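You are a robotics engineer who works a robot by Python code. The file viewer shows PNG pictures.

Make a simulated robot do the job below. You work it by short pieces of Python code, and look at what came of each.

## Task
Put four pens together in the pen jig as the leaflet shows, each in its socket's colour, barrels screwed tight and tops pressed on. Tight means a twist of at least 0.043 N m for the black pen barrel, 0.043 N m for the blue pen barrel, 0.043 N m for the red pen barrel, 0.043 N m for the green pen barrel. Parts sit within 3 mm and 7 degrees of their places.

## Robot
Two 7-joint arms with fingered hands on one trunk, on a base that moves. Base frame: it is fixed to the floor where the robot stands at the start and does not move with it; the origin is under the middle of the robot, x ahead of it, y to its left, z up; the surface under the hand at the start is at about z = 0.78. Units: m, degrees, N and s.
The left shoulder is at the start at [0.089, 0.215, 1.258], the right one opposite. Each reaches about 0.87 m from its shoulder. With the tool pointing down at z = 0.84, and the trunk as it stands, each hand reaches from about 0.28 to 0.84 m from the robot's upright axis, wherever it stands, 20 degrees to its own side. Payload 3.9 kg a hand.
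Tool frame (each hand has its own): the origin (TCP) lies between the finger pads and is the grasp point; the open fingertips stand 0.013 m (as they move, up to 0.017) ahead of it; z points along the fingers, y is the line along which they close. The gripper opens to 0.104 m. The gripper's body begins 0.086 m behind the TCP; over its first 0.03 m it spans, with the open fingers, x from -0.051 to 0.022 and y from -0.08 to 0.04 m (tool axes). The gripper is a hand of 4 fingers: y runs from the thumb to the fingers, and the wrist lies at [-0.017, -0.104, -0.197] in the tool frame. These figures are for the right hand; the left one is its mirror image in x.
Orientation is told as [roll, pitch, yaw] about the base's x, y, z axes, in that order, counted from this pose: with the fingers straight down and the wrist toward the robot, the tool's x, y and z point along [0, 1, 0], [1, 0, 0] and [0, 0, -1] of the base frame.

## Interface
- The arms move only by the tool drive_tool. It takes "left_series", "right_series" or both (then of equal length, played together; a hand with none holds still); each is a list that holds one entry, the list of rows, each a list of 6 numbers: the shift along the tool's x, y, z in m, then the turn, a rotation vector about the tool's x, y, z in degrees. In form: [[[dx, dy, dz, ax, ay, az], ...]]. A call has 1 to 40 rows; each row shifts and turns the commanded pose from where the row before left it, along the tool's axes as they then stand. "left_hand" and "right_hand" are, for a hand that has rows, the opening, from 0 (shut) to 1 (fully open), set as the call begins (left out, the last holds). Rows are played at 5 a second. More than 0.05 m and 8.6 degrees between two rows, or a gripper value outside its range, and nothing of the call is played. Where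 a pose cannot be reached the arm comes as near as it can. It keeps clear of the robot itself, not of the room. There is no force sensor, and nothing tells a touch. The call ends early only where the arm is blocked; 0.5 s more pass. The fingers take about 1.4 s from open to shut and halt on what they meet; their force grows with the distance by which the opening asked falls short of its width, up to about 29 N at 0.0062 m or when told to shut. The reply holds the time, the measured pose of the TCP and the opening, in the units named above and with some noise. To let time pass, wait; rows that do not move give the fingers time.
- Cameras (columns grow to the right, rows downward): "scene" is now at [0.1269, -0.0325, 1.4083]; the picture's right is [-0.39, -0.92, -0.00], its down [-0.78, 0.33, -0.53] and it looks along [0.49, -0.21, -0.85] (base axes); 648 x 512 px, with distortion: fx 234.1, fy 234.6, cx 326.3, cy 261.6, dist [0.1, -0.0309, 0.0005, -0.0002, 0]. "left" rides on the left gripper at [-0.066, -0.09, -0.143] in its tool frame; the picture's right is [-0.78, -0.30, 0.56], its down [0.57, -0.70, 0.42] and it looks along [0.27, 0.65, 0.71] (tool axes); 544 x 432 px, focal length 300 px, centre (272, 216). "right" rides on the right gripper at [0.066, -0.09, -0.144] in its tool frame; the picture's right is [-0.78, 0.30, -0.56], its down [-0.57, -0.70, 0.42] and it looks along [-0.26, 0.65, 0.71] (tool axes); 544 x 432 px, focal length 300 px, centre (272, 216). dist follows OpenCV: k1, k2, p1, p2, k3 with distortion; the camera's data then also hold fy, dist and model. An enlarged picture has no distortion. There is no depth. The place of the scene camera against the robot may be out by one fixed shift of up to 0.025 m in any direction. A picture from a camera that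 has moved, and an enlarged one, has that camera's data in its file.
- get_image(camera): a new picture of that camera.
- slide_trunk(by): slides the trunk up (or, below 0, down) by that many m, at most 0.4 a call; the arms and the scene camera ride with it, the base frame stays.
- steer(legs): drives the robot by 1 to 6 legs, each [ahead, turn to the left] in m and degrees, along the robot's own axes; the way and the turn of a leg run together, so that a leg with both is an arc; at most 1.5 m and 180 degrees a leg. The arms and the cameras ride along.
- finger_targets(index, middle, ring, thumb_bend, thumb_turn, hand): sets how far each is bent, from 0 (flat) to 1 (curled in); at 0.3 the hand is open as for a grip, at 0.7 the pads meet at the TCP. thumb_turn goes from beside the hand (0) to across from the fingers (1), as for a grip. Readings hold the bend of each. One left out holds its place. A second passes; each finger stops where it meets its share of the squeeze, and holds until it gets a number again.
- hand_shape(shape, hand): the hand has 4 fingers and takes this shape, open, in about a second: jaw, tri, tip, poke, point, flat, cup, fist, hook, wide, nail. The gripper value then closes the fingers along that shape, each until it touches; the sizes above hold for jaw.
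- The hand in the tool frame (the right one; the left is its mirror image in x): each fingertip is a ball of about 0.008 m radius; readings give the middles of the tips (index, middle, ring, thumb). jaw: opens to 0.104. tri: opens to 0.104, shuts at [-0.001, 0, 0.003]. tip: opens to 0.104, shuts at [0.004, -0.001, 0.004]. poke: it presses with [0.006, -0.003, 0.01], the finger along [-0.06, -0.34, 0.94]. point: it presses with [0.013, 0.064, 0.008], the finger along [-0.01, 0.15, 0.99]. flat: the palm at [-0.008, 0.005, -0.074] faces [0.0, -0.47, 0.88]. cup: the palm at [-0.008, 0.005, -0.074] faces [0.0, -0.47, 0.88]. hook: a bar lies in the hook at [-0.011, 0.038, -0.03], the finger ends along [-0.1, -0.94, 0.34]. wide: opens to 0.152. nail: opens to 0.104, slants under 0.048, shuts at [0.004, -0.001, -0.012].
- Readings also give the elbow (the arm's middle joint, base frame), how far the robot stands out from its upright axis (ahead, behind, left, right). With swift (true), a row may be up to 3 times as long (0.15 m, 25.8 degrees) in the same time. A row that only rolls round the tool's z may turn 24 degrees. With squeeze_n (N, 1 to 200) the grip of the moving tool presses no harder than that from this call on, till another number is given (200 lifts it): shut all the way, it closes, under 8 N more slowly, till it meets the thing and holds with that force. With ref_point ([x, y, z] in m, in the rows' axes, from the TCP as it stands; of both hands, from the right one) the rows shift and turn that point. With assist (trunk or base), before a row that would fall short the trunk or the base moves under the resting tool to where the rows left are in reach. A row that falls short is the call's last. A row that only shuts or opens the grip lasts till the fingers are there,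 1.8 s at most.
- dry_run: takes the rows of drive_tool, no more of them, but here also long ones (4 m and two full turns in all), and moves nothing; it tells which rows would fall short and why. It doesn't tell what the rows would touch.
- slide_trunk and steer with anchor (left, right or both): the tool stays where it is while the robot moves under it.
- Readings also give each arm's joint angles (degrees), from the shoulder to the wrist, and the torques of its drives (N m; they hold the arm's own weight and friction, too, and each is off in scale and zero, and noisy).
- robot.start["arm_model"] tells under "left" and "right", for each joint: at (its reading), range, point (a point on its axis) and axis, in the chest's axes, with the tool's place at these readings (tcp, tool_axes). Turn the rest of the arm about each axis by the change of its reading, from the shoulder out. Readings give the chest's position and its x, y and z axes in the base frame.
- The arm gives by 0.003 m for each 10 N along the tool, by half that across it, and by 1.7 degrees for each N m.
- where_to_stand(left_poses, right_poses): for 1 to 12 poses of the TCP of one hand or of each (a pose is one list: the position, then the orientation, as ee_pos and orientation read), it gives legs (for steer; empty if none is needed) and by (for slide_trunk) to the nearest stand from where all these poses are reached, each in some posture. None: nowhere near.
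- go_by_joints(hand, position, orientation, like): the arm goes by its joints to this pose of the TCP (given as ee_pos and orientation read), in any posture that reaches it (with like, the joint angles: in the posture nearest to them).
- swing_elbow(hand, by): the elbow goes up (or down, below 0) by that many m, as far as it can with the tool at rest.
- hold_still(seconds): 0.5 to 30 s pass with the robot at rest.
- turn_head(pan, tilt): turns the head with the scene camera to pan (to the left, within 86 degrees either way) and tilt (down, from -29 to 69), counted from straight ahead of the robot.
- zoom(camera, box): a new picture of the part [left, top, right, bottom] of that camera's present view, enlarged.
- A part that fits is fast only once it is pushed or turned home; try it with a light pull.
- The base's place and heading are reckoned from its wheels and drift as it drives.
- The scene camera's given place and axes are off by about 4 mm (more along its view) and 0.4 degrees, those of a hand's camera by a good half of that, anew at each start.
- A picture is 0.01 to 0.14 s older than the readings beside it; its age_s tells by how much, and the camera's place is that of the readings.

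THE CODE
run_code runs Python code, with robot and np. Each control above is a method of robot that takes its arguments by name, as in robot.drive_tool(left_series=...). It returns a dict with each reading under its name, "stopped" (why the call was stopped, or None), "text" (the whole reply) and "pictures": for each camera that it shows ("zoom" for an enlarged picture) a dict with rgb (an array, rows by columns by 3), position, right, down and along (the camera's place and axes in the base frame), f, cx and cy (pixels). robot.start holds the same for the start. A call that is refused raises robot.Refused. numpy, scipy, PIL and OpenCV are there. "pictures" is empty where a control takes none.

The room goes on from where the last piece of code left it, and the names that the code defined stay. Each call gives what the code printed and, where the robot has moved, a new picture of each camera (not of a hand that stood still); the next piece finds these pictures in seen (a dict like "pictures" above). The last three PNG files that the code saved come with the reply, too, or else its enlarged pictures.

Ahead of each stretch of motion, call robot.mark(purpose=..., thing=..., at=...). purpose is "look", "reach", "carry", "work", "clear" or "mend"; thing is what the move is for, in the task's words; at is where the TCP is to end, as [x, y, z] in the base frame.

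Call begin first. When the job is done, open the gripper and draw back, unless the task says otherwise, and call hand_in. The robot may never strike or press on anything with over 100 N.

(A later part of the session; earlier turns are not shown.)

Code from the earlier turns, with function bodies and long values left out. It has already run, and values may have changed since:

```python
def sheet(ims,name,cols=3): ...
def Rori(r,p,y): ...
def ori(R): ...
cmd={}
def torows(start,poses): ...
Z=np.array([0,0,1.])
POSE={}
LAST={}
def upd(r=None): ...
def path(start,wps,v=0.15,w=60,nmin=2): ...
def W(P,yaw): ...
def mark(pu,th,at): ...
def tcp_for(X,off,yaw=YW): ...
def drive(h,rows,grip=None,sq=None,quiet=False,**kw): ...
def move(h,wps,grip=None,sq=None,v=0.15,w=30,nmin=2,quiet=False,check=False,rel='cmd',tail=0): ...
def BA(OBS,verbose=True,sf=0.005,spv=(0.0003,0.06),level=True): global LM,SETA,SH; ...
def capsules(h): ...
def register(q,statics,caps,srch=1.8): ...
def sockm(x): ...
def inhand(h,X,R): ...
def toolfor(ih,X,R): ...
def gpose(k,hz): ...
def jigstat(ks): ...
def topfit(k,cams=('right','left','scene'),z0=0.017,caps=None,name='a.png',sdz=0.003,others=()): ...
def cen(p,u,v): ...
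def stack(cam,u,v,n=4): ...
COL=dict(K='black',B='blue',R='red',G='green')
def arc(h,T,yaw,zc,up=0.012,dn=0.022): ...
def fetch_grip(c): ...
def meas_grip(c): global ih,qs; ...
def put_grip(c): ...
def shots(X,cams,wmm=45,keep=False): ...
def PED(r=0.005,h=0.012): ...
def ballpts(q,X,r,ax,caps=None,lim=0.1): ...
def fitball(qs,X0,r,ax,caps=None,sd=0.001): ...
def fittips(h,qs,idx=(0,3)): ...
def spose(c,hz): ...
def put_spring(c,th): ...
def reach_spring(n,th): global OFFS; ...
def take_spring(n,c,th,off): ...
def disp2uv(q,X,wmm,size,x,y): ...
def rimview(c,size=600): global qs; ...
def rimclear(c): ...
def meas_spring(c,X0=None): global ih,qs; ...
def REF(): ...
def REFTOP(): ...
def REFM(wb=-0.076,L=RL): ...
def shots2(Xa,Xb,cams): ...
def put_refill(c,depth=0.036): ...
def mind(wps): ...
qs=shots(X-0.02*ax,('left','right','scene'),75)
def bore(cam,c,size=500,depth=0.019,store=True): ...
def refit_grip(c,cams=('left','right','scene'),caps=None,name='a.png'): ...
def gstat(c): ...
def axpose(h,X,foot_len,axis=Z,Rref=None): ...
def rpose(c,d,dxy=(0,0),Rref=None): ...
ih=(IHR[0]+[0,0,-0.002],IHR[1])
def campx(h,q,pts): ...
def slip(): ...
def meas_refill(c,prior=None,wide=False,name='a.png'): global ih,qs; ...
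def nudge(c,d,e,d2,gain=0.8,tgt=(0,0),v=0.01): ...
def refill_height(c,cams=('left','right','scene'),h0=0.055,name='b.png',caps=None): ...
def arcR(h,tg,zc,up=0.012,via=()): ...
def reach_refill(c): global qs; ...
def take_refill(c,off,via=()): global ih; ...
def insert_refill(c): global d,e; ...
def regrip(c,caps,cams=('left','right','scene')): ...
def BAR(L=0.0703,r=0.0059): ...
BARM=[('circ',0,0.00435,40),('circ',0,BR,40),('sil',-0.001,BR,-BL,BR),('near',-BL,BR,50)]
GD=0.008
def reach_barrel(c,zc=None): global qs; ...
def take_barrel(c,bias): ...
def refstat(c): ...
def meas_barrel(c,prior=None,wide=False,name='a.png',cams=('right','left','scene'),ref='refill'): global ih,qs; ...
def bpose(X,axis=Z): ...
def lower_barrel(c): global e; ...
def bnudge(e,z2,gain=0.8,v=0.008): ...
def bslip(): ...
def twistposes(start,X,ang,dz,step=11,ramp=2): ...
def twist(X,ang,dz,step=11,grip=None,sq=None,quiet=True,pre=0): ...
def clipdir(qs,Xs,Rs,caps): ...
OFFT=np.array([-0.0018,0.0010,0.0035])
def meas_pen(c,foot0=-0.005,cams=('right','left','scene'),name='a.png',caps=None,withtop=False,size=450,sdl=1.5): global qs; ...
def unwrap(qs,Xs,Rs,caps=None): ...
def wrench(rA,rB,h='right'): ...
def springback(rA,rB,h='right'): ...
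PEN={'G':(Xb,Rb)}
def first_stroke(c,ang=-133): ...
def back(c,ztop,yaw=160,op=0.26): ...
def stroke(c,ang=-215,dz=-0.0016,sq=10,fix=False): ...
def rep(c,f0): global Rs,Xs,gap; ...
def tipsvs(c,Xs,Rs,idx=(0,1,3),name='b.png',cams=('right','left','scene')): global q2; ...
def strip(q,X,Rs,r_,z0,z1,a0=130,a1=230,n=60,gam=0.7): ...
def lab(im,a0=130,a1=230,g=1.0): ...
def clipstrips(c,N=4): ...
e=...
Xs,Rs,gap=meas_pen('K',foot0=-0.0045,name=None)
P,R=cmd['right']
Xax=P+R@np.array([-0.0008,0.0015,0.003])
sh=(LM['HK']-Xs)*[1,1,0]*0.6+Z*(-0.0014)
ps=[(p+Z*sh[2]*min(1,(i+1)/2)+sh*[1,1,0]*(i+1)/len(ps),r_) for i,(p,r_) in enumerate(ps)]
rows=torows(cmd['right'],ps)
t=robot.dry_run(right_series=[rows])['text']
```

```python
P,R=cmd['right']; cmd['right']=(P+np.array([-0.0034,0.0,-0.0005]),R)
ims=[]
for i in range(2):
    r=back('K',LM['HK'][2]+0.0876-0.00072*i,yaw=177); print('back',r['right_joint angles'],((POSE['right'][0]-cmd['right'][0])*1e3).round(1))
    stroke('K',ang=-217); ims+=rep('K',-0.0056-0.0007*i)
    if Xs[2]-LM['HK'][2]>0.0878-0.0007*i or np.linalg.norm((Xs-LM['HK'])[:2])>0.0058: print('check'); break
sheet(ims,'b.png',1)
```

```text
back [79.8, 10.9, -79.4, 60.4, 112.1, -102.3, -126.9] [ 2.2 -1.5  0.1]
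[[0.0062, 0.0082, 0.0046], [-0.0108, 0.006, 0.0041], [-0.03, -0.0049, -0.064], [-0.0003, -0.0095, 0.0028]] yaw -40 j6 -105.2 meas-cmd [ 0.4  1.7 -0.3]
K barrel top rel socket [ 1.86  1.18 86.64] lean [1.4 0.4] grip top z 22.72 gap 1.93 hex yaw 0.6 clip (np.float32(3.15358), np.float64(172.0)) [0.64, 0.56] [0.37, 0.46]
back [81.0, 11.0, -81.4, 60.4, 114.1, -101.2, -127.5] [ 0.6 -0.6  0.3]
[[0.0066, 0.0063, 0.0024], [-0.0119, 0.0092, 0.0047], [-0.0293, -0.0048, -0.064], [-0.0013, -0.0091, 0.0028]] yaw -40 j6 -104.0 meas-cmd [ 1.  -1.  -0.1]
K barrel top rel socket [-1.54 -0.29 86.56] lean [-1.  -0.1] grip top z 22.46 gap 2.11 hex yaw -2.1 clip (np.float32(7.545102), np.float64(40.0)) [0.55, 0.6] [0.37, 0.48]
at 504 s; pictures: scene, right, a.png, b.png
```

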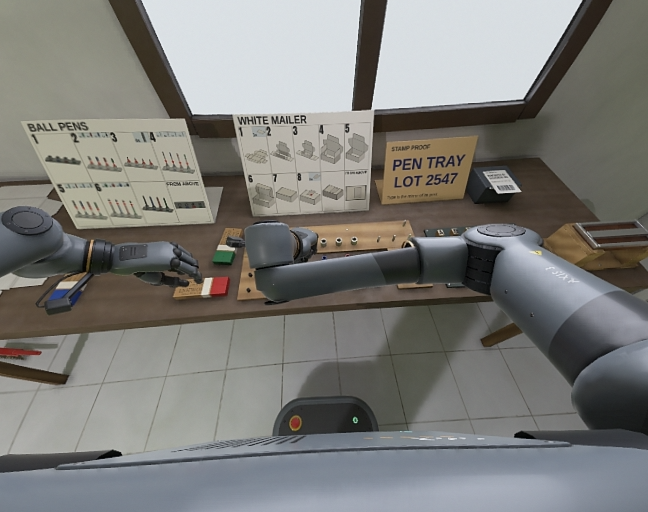

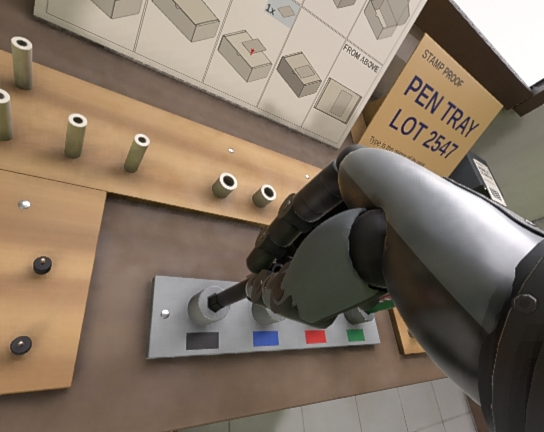

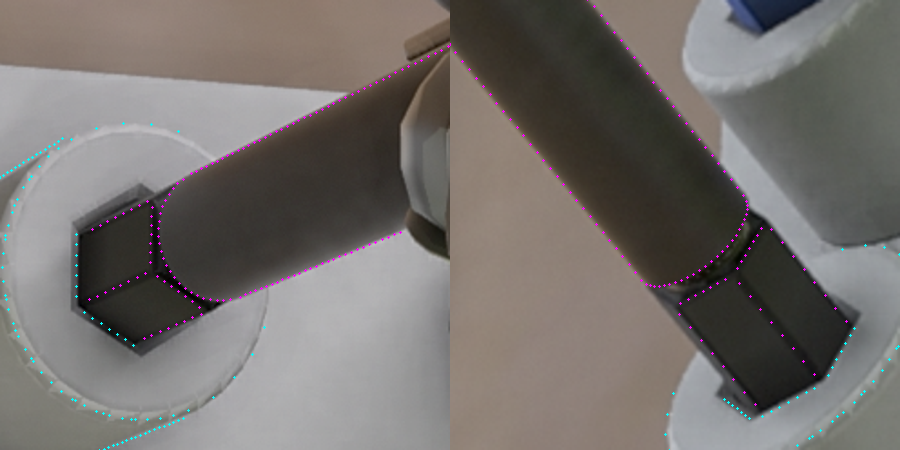

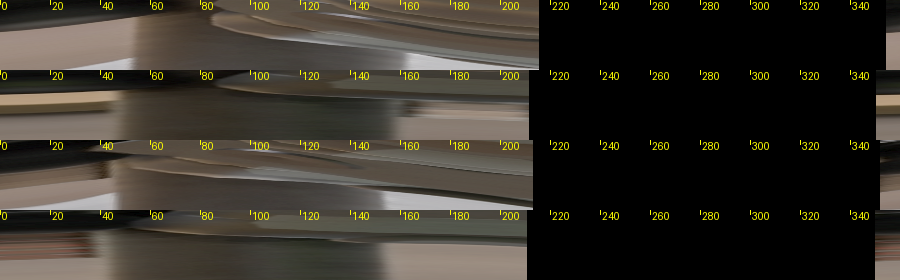

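```python
ims=[]
for i in range(2):
    r=back('K',LM['HK'][2]+0.0861-0.00072*i,yaw=177); print('back',((POSE['right'][0]-cmd['right'][0])*1e3).round(1))
    stroke('K',ang=-218); ims+=rep('K',-0.0070-0.0007*i)
    if np.linalg.norm((Xs-LM['HK'])[:2])>0.0058: print('check'); break
else:
    r=back('K',LM['HK'][2]+0.0846,yaw=177); print('back',((POSE['right'][0]-cmd['right'][0])*1e3).round(1))
    Xs,Rs,gap=meas_pen('K',foot0=-0.0078); ims+=unwrap(qs,Xs,Rs)[:2]
sheet(ims,'b.png',1)
```

```text
back [ 0.5 -1.3 -1.9]
[[0.0066, 0.0026, 0.0024], [-0.0108, 0.0107, 0.0039], [-0.0304, -0.0048, -0.0647], [0.0, -0.0069, 0.0019]] yaw -41 j6 -102.1 meas-cmd [ 1.   0.4 -1.6]
K barrel top rel socket [-2.94  0.62 85.65] lean [-1.9  0.6] grip top z 23.26 gap 0.43 hex yaw -3.3 clip (np.float32(2.9785001), np.float64(36.0)) [0.72, 0.63] [0.37, 0.48]
back [ 1.5 -1.2 -1.3]
[[0.007, 0.0059, 0.0036], [-0.0114, 0.01, 0.0032], [-0.0296, -0.0058, -0.0641], [0.0002, -0.0099, 0.0027]] yaw -41 j6 -101.0 meas-cmd [-0.1 -0.  -1.6]
K barrel top rel socket [-0.58  0.1  84.6 ] lean [-0.4 -0.1] grip top z 22.61 gap -0.01 hex yaw -0.5 clip (np.float32(7.993003), np.float64(64.0)) [0.6, 0.62] [0.36, 0.47]
back [ 0.4 -1.3 -0. ]
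K barrel top rel socket [-1.05 -0.29 84.65] lean [-0.6 -0.3] grip top z 22.60 gap 0.05 hex yaw -0.8 clip (np.float32(17.627342), np.float64(276.0)) [0.43, 0.64, 0.24] [0.4, 0.47, 0.53]
at 533 s; pictures: scene, right, a.png, b.png
```

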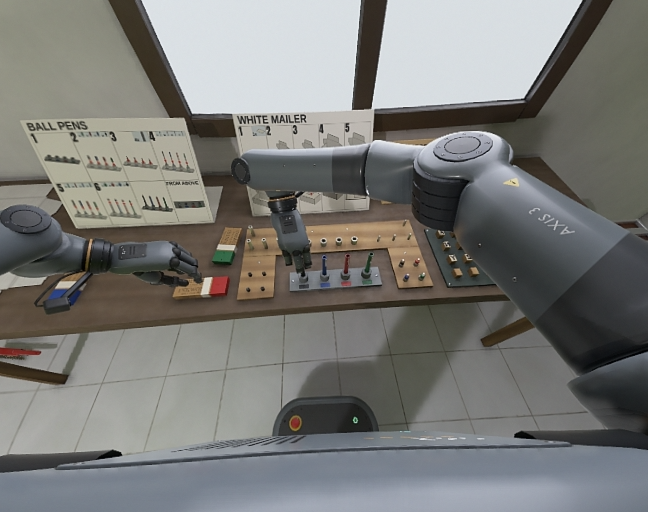

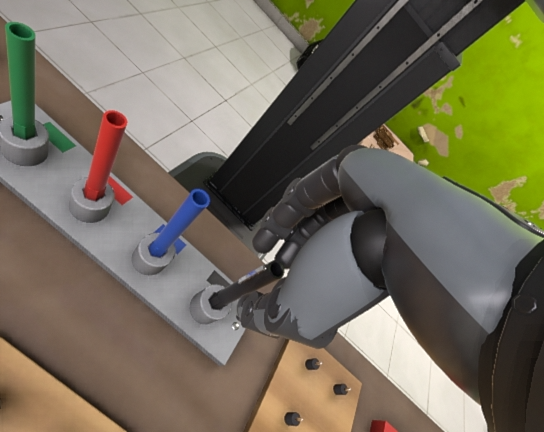

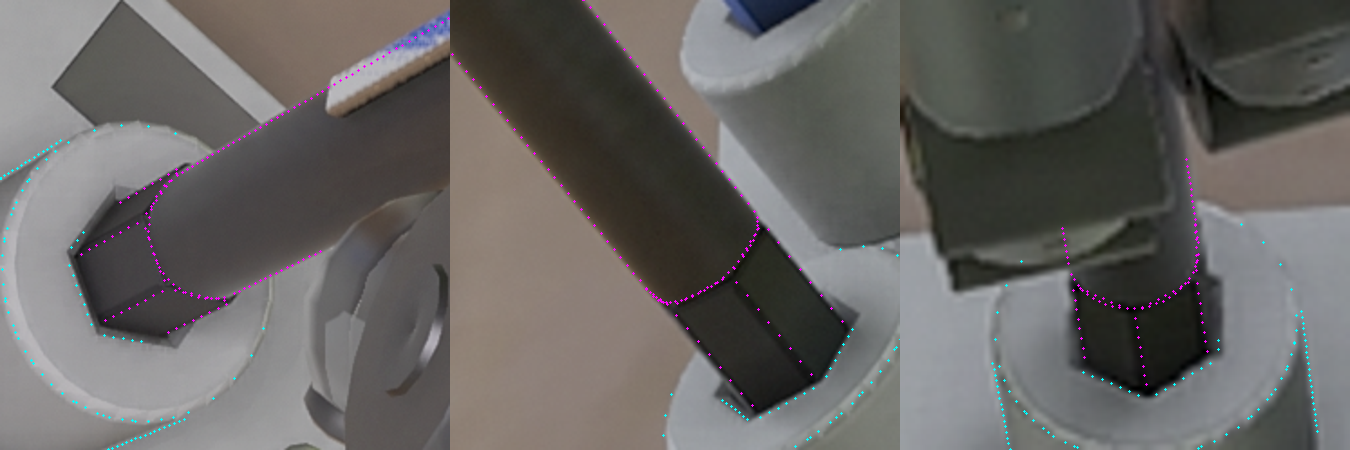

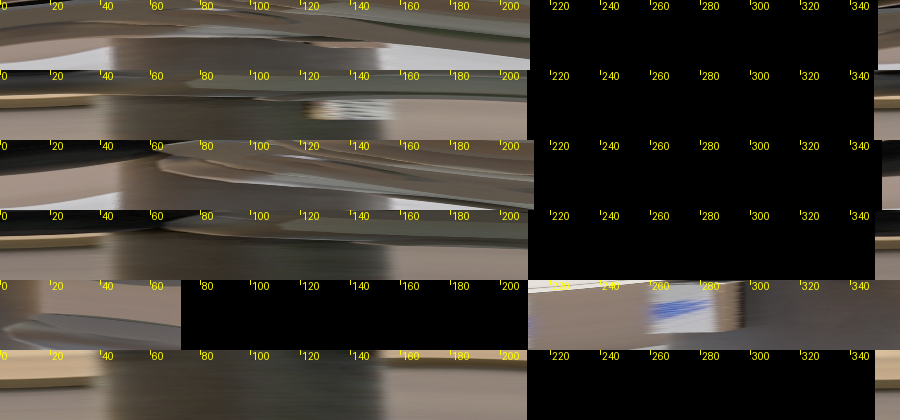

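```python
stroke('K',ang=-112,dz=-0.0007,sq=18)
r=LAST['right']; print(r['right_fingertips'],((POSE['right'][0]-cmd['right'][0])*1e3).round(1))
Xs,Rs,gap=meas_pen('K',foot0=-0.008); PEN['K']=(Xs,Rs)
def clipstrips(c,N=3,cams=('scene',)):
    Xs,Rs=PEN[c]; out=[]; caps=capsules('right')
    for cam in cams:
        a=[];b=[]
        for k in range(N):
            q=shots2(Xs,Xs-0.085*Z,(cam,))[0]; register(q,[(BARM,Xs,Rs)],caps,1.5)
            a.append(strip(q,Xs,Rs,0.0070,-0.002,-0.040,n=80)); b.append(strip(q,Xs,Rs,0.00635,-0.068,-0.084,n=40))
        out+=[lab(np.vstack([np.mean(a,0),np.mean(b,0)*2.5]))]
    return out
sheet(clipstrips('K',3,('scene','right')),'b.png',1)
```

```text
[[0.008, 0.0074, 0.0033], [-0.0119, 0.0081, 0.0029], [-0.0304, -0.0043, -0.0645], [-0.0025, -0.0085, 0.0022]] [-0.6 -1.1 -1.7]
K barrel top rel socket [ 0.18 -0.14 84.  ] lean [0.2 0. ] grip top z 22.18 gap -0.19 hex yaw -1.5 clip (np.float32(21.25491), np.float64(188.0)) [0.55, 0.58, 0.6] [0.37, 0.49, 0.55]
at 537 s; pictures: scene, right, a.png, b.png
```

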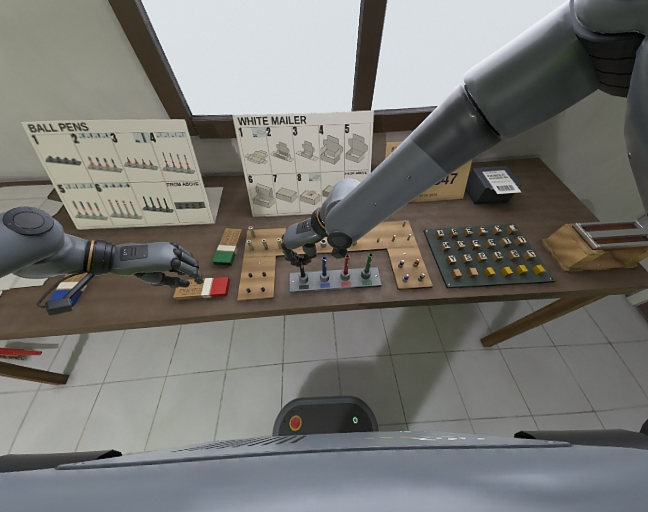

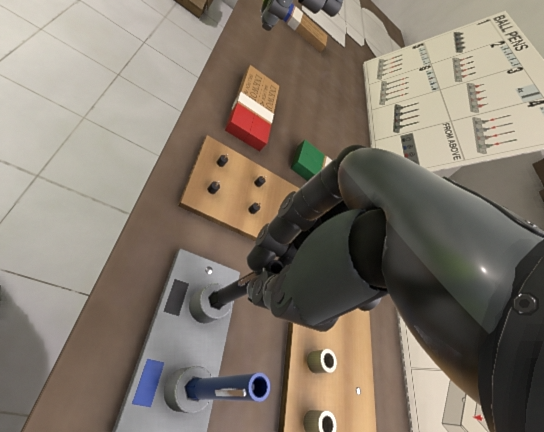

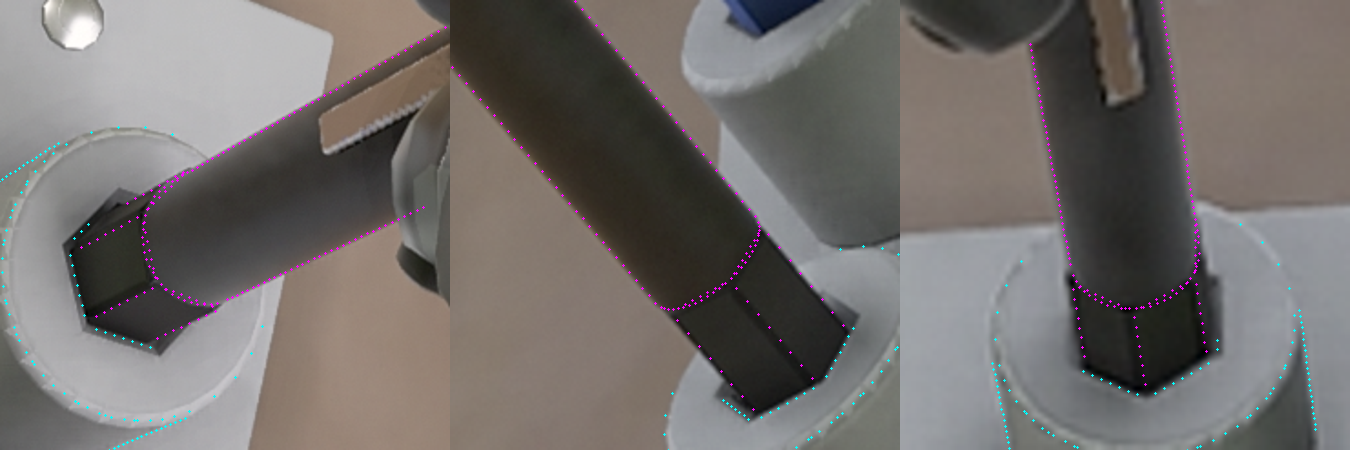

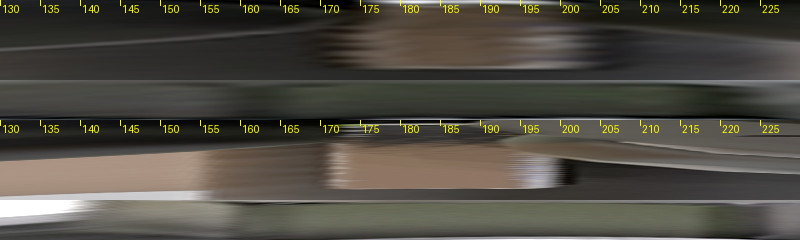

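```python
P,R=cmd['right']; A_=np.r_[LM['HK'][:2],P[2]]
rows=torows(cmd['right'],twistposes(cmd['right'],A_,-38,-0.0001,8))+[[0.]*6]
rA=drive('right',rows,None,None,True,swift=True)
print(rA['right_fingertips'],((POSE['right'][0]-cmd['right'][0])*1e3).round(1))
Xs,Rs,gap=meas_pen('K',foot0=-0.008); PEN['K']=(Xs,Rs)
sheet(clipstrips('K',3,('scene','right')),'b.png',1)
```

```text
[[0.008, 0.0074, 0.0033], [-0.0109, 0.0072, 0.0035], [-0.0304, -0.0043, -0.0645], [-0.0026, -0.0086, 0.0016]] [-0.3 -1.6 -1.3]
K barrel top rel socket [ 0.83  0.69 84.26] lean [0.7 0.6] grip top z 22.21 gap 0.05 hex yaw -1.4 clip (np.float32(13.030193), np.float64(176.0)) [0.66, 0.55, 0.62] [0.41, 0.48, 0.55]
at 539 s; pictures: scene, right, a.png, b.png
```

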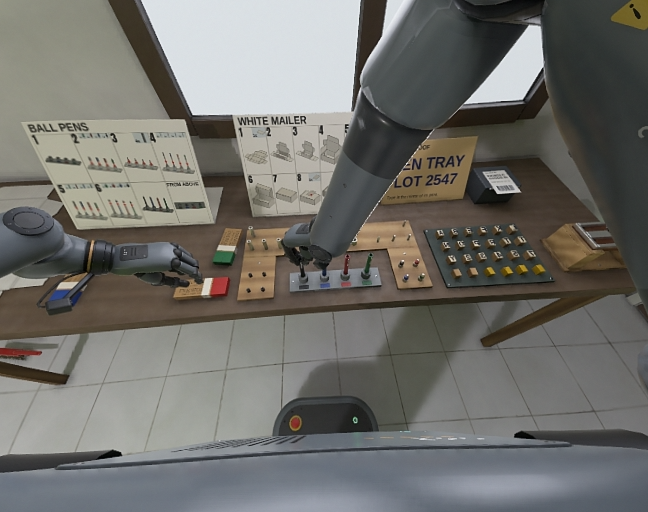

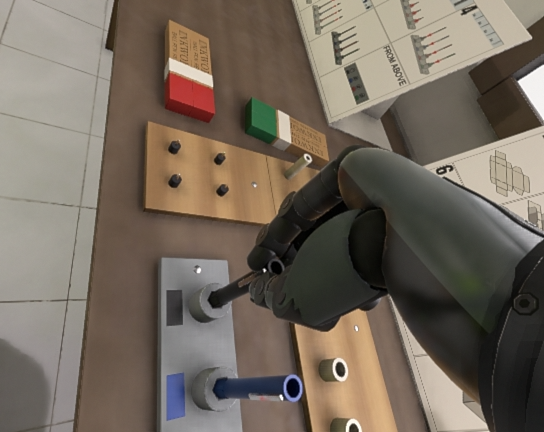

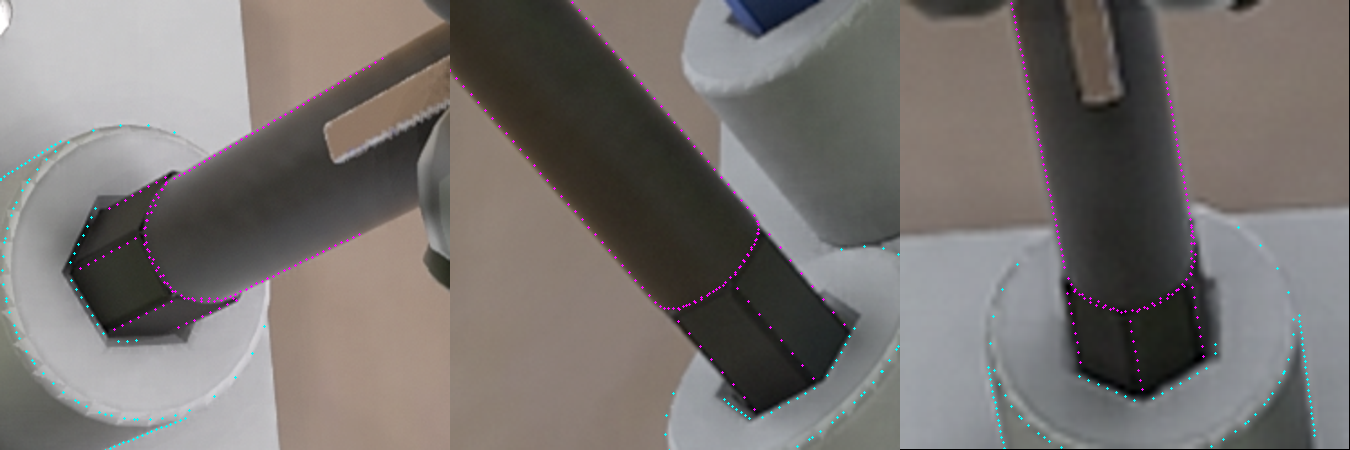

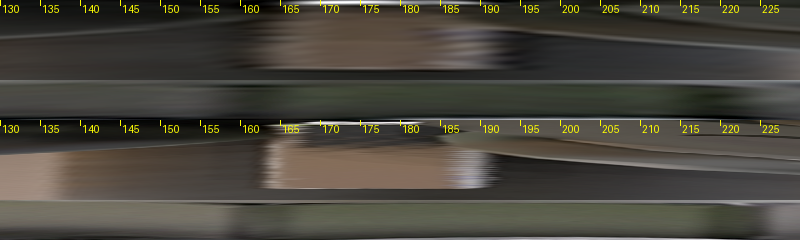

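```python
rL=robot.hold_still(seconds=1.5); LAST['right']=rL; upd()
print(rL['right_fingertips'],rL['right_joint angles'],rL['right_elbow'],rL['right_joint torques'], rL['text'].split('right joints allow')[1][:60])
Xs,Rs,gap=meas_pen('K',foot0=-0.008,name=None); PEN['K']=(Xs,Rs)
sheet(clipstrips('K',3,('scene','right')),'b.png',1)
```

```text
Traceback (most recent call last):
  File "code147", line 2, in <module>
    print(rL['right_fingertips'],rL['right_joint angles'],rL['right_elbow'],rL['right_joint torques'], rL['text'].split('right joints allow')[1][:60])
                                                                                                       ~~~~~~~~~~~~~~~~~~~~~~~~~~~~~~~~~~~~~~^^^
IndexError: list index out of range
at 540 s; pictures: scene
```

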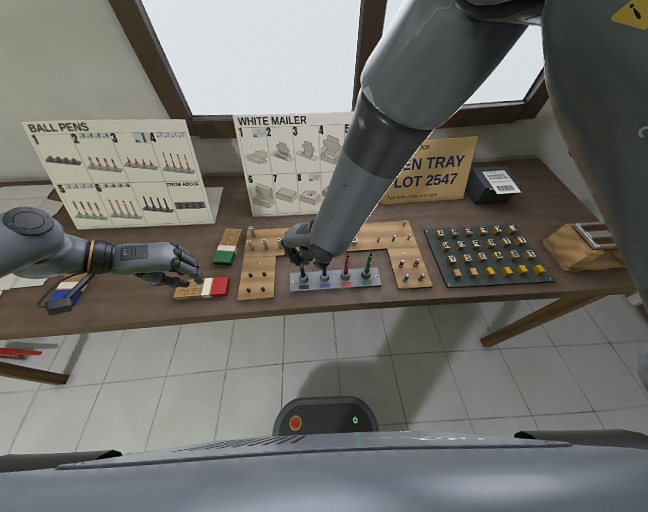

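```python
print(rL['text'][600:1700])
print(rA['text'][600:1500])
Xs,Rs,gap=meas_pen('K',foot0=-0.008,name=None); PEN['K']=(Xs,Rs)
sheet(clipstrips('K',3,('scene','right')),'b.png',1)
```

```text
9, 1.0]
right_fingertips: [[0.008, 0.0074, 0.0033], [-0.0109, 0.0072, 0.0035], [-0.0304, -0.0043, -0.0645], [-0.0026, -0.0086, 0.0016]]
right_joint angles: [129.5, 10.5, -142.3, 111.5, 146.1, 20.2, -0.6]
right_joint torques: [13.88, 7.13, 1.17, -3.87, -0.21, 0.78, 0.17]
right_elbow: [0.2036, -0.1843, 1.4086]
trunk travel left (down, up): [-0.685, 0.255]
robot x, y, heading: [-0.0731, 0.0124, -15.0]
stands out: [0.541, 0.244, 0.577, 0.292]
chest position: [-0.0751, 0.009, 1.2336]
chest axes: [[0.9666, -0.2563, 0.0], [0.2563, 0.9666, -0.0001], [0.0001, 0.0001, 1.0]]
head pan, tilt: [-2.0, 57.1]
 0.69, 1.0]
right_fingertips: [[0.008, 0.0074, 0.0033], [-0.0109, 0.0072, 0.0035], [-0.0304, -0.0043, -0.0645], [-0.0026, -0.0086, 0.0016]]
right_joint angles: [129.6, 10.5, -142.3, 111.6, 146.2, 20.3, -0.6]
right_joint torques: [14.22, 6.75, 1.07, -4.14, -0.17, 0.75, 0.15]
right_elbow: [0.2074, -0.1828, 1.4051]
right hand out of reach, approached as far as the arm can: row 4 (row 4: the arm would meet the robot's body; short by 0.0 m and 3.0 degrees)
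right joints allow a turn about the tool's z of: [0.0, -10.0]
trunk travel left (down, up): [-0.685, 0.255]
robot x, y, heading: [-0.0731, 0.0124, -15.1]
stands out: [0.541, 0.244, 0.577, 0.292]
chest position: [-0.0751, 0.0091, 1.2336]
chest axes: [[0.9666, -0.2564, 0.0], [0.2564, 0.9666, -0.0001], [0.0, 0.0001, 1.0]]
head pan, tilt: [-2.0, 57.1]
K barrel top rel socket [ 1.    0.69 84.23] lean [0.8 0.5] grip top z 22.26 gap -0.02 hex yaw -1.6 clip (np.float32(13.527533), np.float64(176.0)) [0.66, 0.55, 0.63] [0.4, 0.49, 0.55]
at 540 s; pictures: b.png
```

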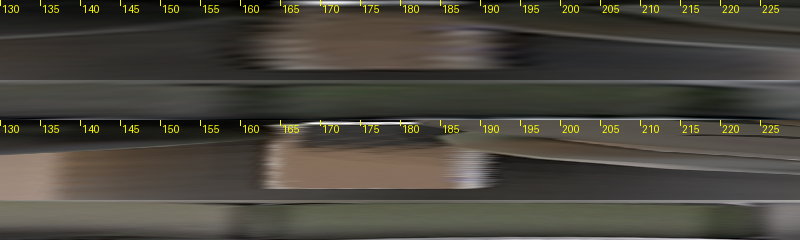

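```python
print(rL['right_ee_pos'],rL['right_orientation'],ori(POSE['right'][1]),ori(cmd['right'][1]))
pa=robot.get_image(camera='right')
rB=robot.drive_tool(right_series=[[[0.]*6]],right_hand=0.28); LAST['right']=rB; upd()
pb=robot.get_image(camera='right')
print(rB['right_ee_pos'],rB['right_orientation'],rB['right_joint angles'],rB['right_joint torques']); print(rB['text'][900:1500])
springback(pa,pb); wrench(rL,rB)
Xs,Rs,gap=meas_pen('K',foot0=-0.008,name=None); PEN['K']=(Xs,Rs)
sheet(clipstrips('K',3,('scene','right')),'b.png',1)
```

```text
[0.404, -0.0645, 0.8902] [-0.1, 0.2, 46.3] [-0.0543  0.2032 46.1999] [ 0.  0. 27.]
[0.4042, -0.0644, 0.8902] [0.0, 0.3, 46.2] [129.5, 10.5, -142.2, 111.5, 146.2, 20.1, -0.5] [14.22, 7.26, 1.03, -3.64, -0.27, 0.73, 0.07]
43, 1.4086]
right joints allow a turn about the tool's z of: [0.0, -10.0]
trunk travel left (down, up): [-0.685, 0.255]
robot x, y, heading: [-0.0731, 0.0124, -15.0]
stands out: [0.541, 0.244, 0.577, 0.292]
chest position: [-0.075, 0.0091, 1.2336]
chest axes: [[0.9666, -0.2562, -0.0001], [0.2562, 0.9666, -0.0001], [0.0001, 0.0001, 1.0]]
head pan, tilt: [-2.0, 57.1]
spring-back: shift mm [ 0.18  0.17 -0.1 ] turn deg [ 0.017  0.105 -0.13 ] sd [0.01  0.009 0.009] n 288 res px 0.154 -> twist 0.076 N m
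dtorque [-0.34 -0.13  0.14 -0.23  0.06  0.05  0.1 ] F [ 1.   0.8 -1.4] M [ 0.005  0.076 -0.082] sd Mz 0.065
K barrel top rel socket [ 1.57  0.6  84.1 ] lean [1.1 0.4] grip top z 22.29 gap -0.19 hex yaw 1.1 clip (np.float32(33.452362), np.float64(180.0)) [0.66, 0.61, 0.66] [0.42, 0.49, 0.55]
at 541 s; pictures: scene, right, b.png
```

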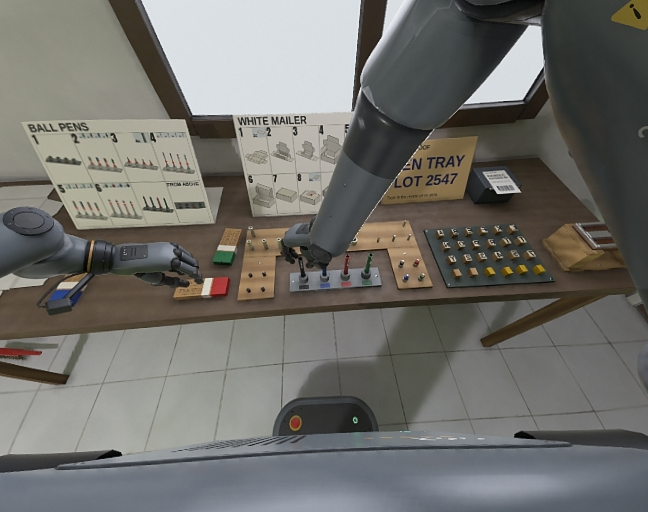

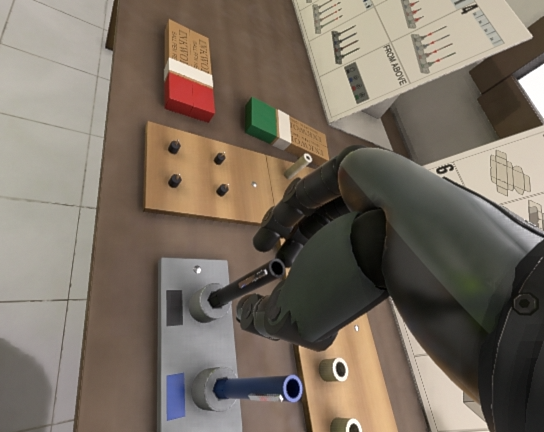

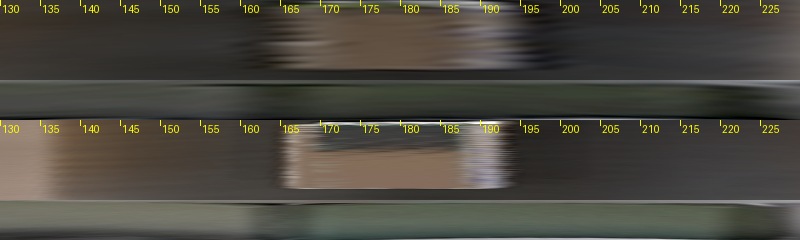

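```python
cmd['right']=(np.array([0.4041,-0.0644,0.8902]),Rori(0,0.2,46.2))
P,R=cmd['right']; mark('clear','black pen barrel',P+0.028*Z)
rows=torows(cmd['right'],path(cmd['right'],[(P+0.028*Z,R)],0.08,30,2))
t=robot.dry_run(right_series=[rows])['text']; print(t)
if not t.startswith('every row'):
    r=robot.swing_elbow(hand='right',by=-0.2); print(r['text'][500:1500]); upd()
    t=robot.dry_run(right_series=[rows])['text']; print(t)
    assert t.startswith('every row')
    r=drive('right',rows)
else:
    r=drive('right',rows); print(r['text'][900:1300])
    r=robot.swing_elbow(hand='right',by=-0.2); print(r['text'][500:1500]); upd()
LAST['right']=r
print(((POSE['right'][0]-cmd['right'][0])*1e3).round(1),ori(POSE['right'][1]))
```

```text
every row is in reach
right fingertips at the last pose, as now bent (base frame): [[0.413, -0.042, 0.914], [0.428, -0.056, 0.914], [0.421, -0.09, 0.972], [0.388, -0.081, 0.915]]
right P [ 0.4048 -0.0644  0.9183] ori [ 0.05  0.14 46.21] w 0.0298 t 542.1 stop None
  tips [[0.0087, 0.022, 0.0048], [-0.0111, 0.022, 0.0042], [-0.0304, -0.0066, -0.054], [-0.0002, -0.0223, 0.0028]] bend [0.59, 0.59, 0.95, 0.58, 1.0] q [133.1, 14.3, -141.0, 114.3, 144.7, 17.6, 0.6]
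  meas-cmd mm [0.6971 0.014  0.1124] [ 0.08 -0.    0.01]
5, 1.4274]
right joints allow a turn about the tool's z of: [0.0, -10.0]
trunk travel left (down, up): [-0.685, 0.255]
robot x, y, heading: [-0.0731, 0.0124, -15.1]
stands out: [0.541, 0.244, 0.577, 0.29]
chest position: [-0.075, 0.009, 1.2336]
chest axes: [[0.9666, -0.2563, -0.0001], [0.2563, 0.9666, -0.0001], [0.0001, 0.0, 1.0]]
head pan, tilt: [-2.0, 57.1]
ht_orientation: [-0.1, 0.0, 46.2]
right_width: 0.0298
right_shape: tri
right_bend: [0.59, 0.59, 0.95, 0.58, 1.0]
right_fingertips: [[0.0087, 0.022, 0.0048], [-0.0111, 0.022, 0.0042], [-0.0304, -0.0066, -0.054], [-0.0002, -0.0223, 0.0028]]
right_joint angles: [129.4, 20.2, -135.7, 111.9, 161.0, 11.0, -20.5]
right_joint torques: [14.65, 6.28, 2.3, -3.88, -0.41, 0.76, 0.12]
right_elbow: [0.1972, -0.2262, 1.4221]
right hand out of reach, approached as far as the arm can: row 1
trunk travel left (down, up): [-0.685, 0.255]
robot x, y, heading: [-0.0731, 0.0124, -15.1]
stands out: [0.541, 0.244, 0.577, 0.285]
chest position: [-0.0762, 0.0097, 1.2324]
chest axes: [[0.9666, -0.2563, -0.0001], [0.2563, 0.9666, -0.0003], [0.0001, 0.0003, 1.0]]
head pan, tilt: [-2.0, 57.1]
[ 0.4 -0.4 -0.8] [-0.1074  0.0941 46.0543]
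at 543 s; pictures: scene, right
```

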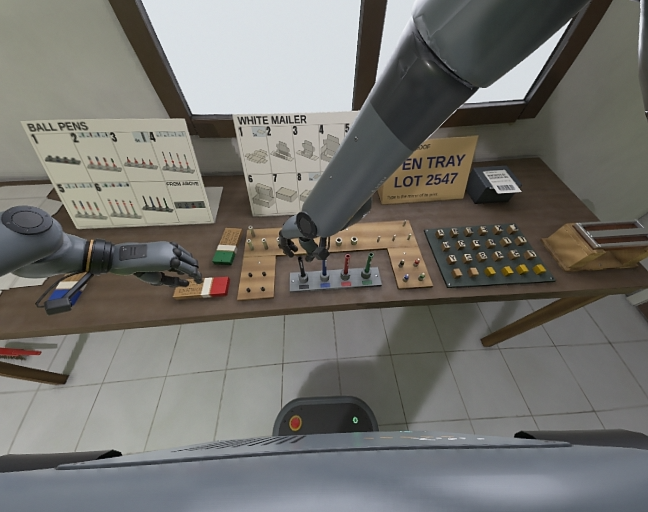

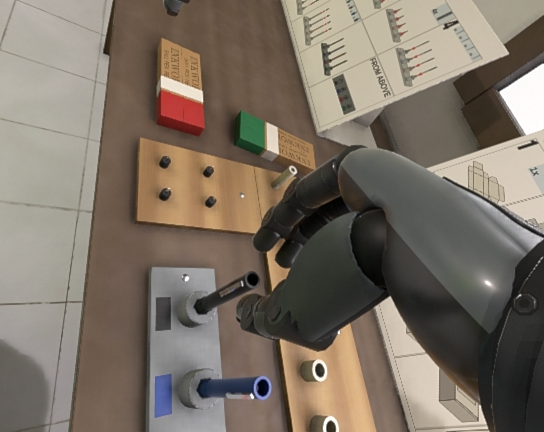

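```python
print([(j['range']) for j in robot.start['arm_model']['right']['joints']] if 'joints' in robot.start['arm_model']['right'] else robot.start['arm_model']['right'].keys())
A_=np.r_[LM['HB'][:2],LM['HB'][2]+0.084-GD]; T=tcp_for(A_,OFFT,106); mark('reach','blue pen barrel',T)
P,R=cmd['right']
r=move('right',[W(np.r_[T[:2],P[2]],106)],grip=0.26,v=0.1,w=40,check=True,tail=1)
print(r['right_elbow'],r['text'].split('right_elbow')[1][:200])
```

```text
dict_keys(['at', 'range', 'point', 'axis', 'slides', 'tcp', 'tool_axes'])
right P [ 0.3933 -0.1264  0.9159] ori [ -0.06   0.06 105.89] w 0.0248 t 545.7 stop None
  tips [[0.0087, 0.022, 0.0048], [-0.0114, 0.0204, 0.0043], [-0.0304, -0.0066, -0.054], [0.0005, -0.0219, 0.0036]] bend [0.59, 0.59, 0.95, 0.61, 1.0] q [86.4, 47.1, -93.8, 96.5, 131.8, -52.8, -75.0]
  meas-cmd mm [ 1.6051 -0.6071 -2.3244] [-0.04 -0.07 -0.11]
  err mm [ 1.6051 -0.6071 -2.3244] rows 12
[0.1824, -0.4059, 1.2697] : [0.1824, -0.4059, 1.2697]
right joints allow a turn about the tool's z of: [70.0, -130.0]
trunk travel left (down, up): [-0.685, 0.255]
robot x, y, heading: [-0.0731, 0.0124, -15.1]
stands out: [0.6
at 546 s; pictures: scene, right
```

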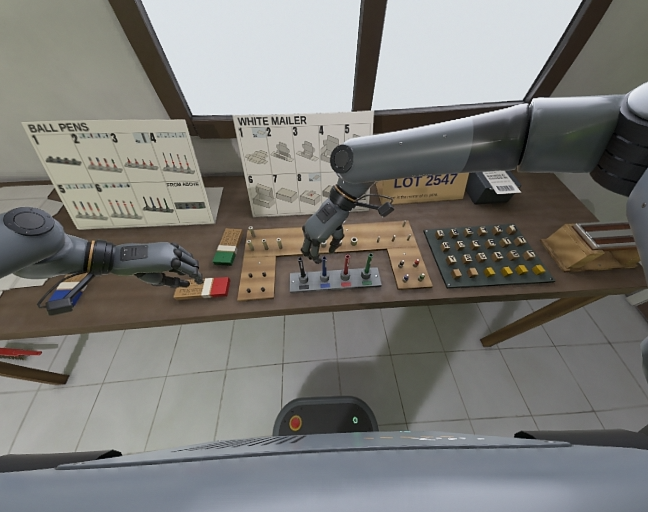

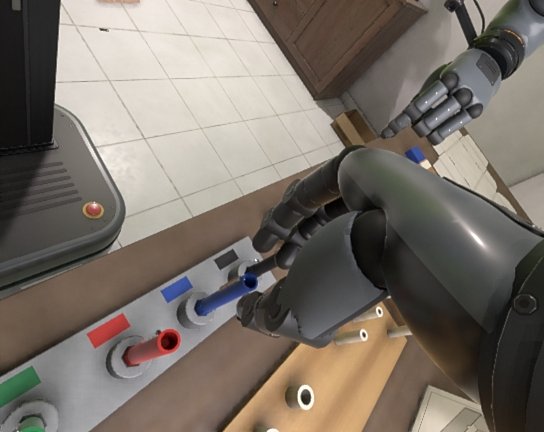

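```python
r=robot.swing_elbow(hand='right',by=-0.08); LAST['right']=r; upd(); print(r['right_joint angles'],r['right_elbow'],r['text'].split('right_elbow')[1][:120])
Xs,Rs,gap=meas_pen('B',foot0=-0.008,name=None); PEN['B']=(Xs,Rs)
off=tipsvs('B',Xs,Rs)
```

```text
[66.6, 46.5, -70.8, 98.6, 111.4, -65.6, -65.1] [0.1557, -0.4231, 1.1876] : [0.1557, -0.4231, 1.1876]
trunk travel left (down, up): [-0.685, 0.255]
robot x, y, heading: [-0.0731, 0.0124, -15.0]

B barrel top rel socket [-0.76 -0.04 84.33] lean [-0.5  0.1] grip top z 22.48 gap -0.15 hex yaw -4.0 clip (np.float32(24.148045), np.float64(196.0)) [0.5, 0.52, 0.65] [0.34, 0.51, 0.6]
[(array([-0.6,  1.3]), np.float64(0.57)), (array([-0.5, -0.3]), np.float64(0.57)), (array([0.2, 0. ]), np.float64(0.66))]
 tip 0 seen in tool [ 7.9 21.   5.5] read [ 8.7 22.   4.8] 33.6
 tip 1 seen in tool [-11.5  19.6   4.1] read [-11.4  20.4   4.3] 15.6
 tip 3 seen in tool [ -0.4 -22.2   4.6] read [  0.5 -21.9   3.6] 26.1
hand offset seen (base mm) [ 0.8 -0.5 -0.5] read [ 1.7 -1.  -2.1]
at 547 s; pictures: scene, b.png
```

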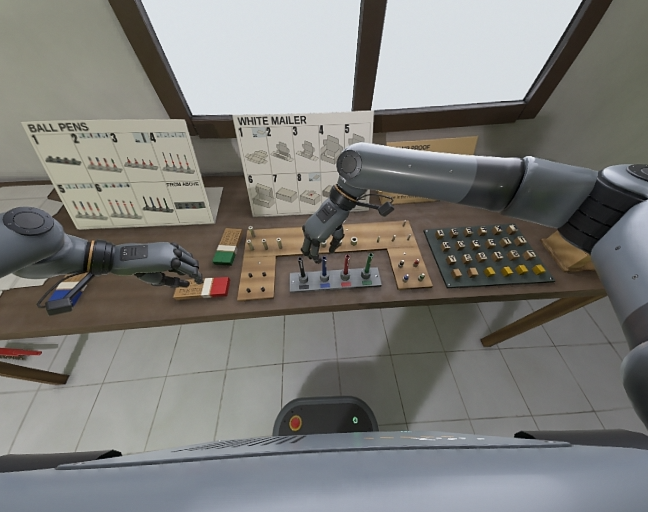

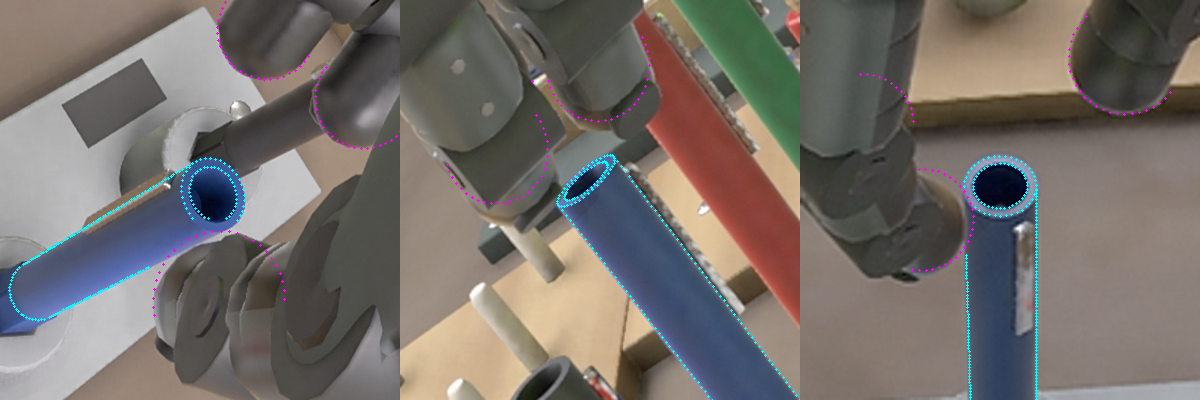

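```python
P,R=cmd['right']; cmd['right']=(P+np.array([0.001,-0.0006,-0.001]),R)
def retighten(c,yaw,ang,sq=18):
    global Xs,Rs,gap,rA
    A_=np.r_[LM['H'+c][:2],LM['H'+c][2]+0.084-GD]; T=tcp_for(A_,OFFT,yaw); mark('reach',COL[c]+' pen barrel',T)
    move('right',[W(T+0.014*Z,yaw),W(T,yaw)],v=0.06,quiet=True)
    mark('work',COL[c]+' pen barrel',T)
    r=drive('right',[[0.]*6],grip=0,sq=sq,quiet=True); print(r['right_fingertips'])
    more(c,ang,-0.0006)
def more(c,ang,dz=-0.0001):
    global Xs,Rs,gap,rA
    P,R=cmd['right']; A_=np.r_[LM['H'+c][:2],P[2]]
    rows=torows(cmd['right'],twistposes(cmd['right'],A_,ang,dz,8))+[[0.]*6]
    t=robot.dry_run(right_series=[rows])['text']; assert t.startswith('every row'),t
    rA=drive('right',rows,None,None,True,swift=True)
    print(rA['right_fingertips'],rA['right_orientation'],rA['right_joint angles'],((POSE['right'][0]-cmd['right'][0])*1e3).round(1),'SHORT' if 'out of reach' in rA['text'] else '')
    Xs,Rs,gap=meas_pen(c,foot0=-0.008); PEN[c]=(Xs,Rs)
    sheet(clipstrips(c,2,('scene','right')),'b.png',1)
retighten('B',106,-42)
```

```text
[[0.0069, 0.0072, 0.0037], [-0.0109, 0.0076, 0.0034], [-0.0299, -0.0066, -0.0562], [0.0013, -0.0111, 0.0016]]
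[[0.0068, 0.005, 0.003], [-0.0118, 0.0079, 0.0033], [-0.0301, -0.0036, -0.064], [-0.0027, -0.0114, 0.0015]] [0.0, -0.3, 64.2] [61.8, 56.4, -79.7, 116.1, 76.6, -38.5, -7.8] [-0.2  1.6  0.1] 
B barrel top rel socket [ 0.2   0.93 84.83] lean [0.1 0.9] grip top z 22.74 gap 0.09 hex yaw -1.8 clip (np.float32(14.19986), np.float64(192.0)) [0.54, 0.57, 0.63] [0.38, 0.52, 0.59]
at 552 s; pictures: scene, right, a.png, b.png
```

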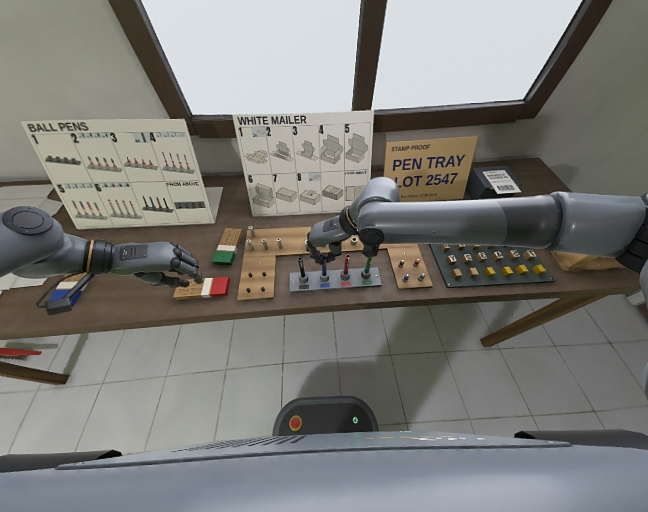

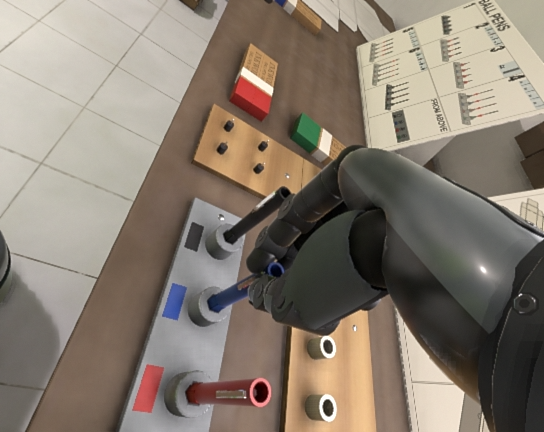

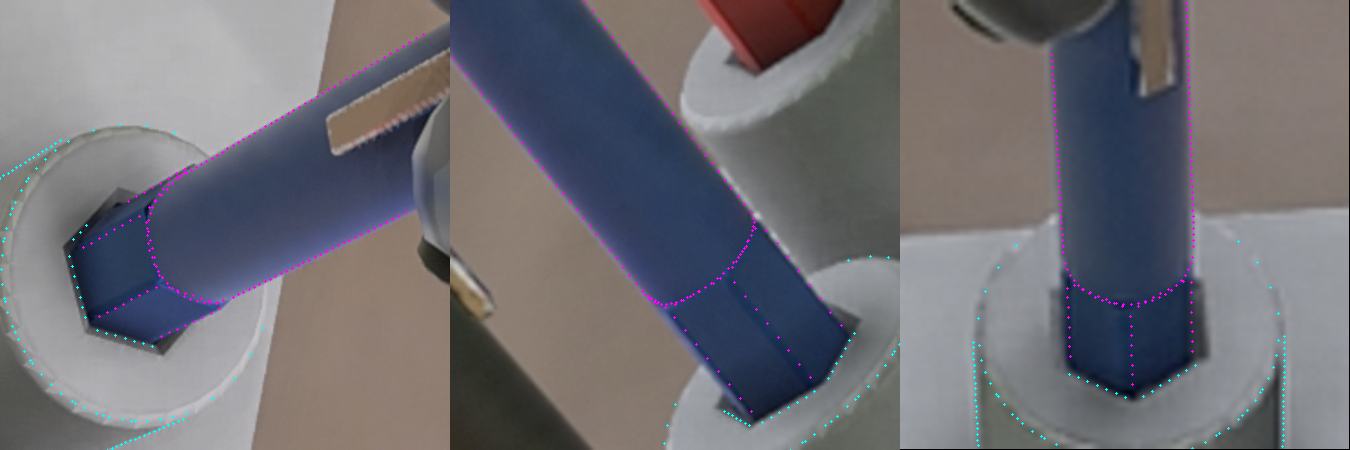

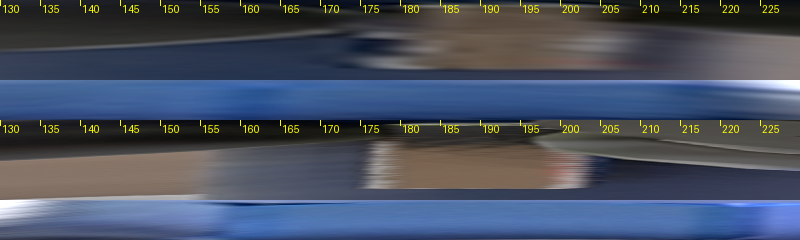

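```python
more('B',-16)
```

```text
[[0.0065, 0.0034, 0.003], [-0.0102, 0.009, 0.0046], [-0.0301, -0.0036, -0.064], [-0.0022, -0.0107, 0.0014]] [0.1, -0.3, 48.0] [56.5, 57.1, -79.0, 120.4, 53.3, -40.5, 21.3] [-0.3  0.2  0.7] 
B barrel top rel socket [ 0.73  0.83 85.16] lean [0.6 0.6] grip top z 22.44 gap 0.72 hex yaw -1.7 clip (np.float32(13.775641), np.float64(192.0)) [0.5, 0.58, 0.64] [0.43, 0.52, 0.59]
at 553 s; pictures: scene, right, a.png, b.png
```

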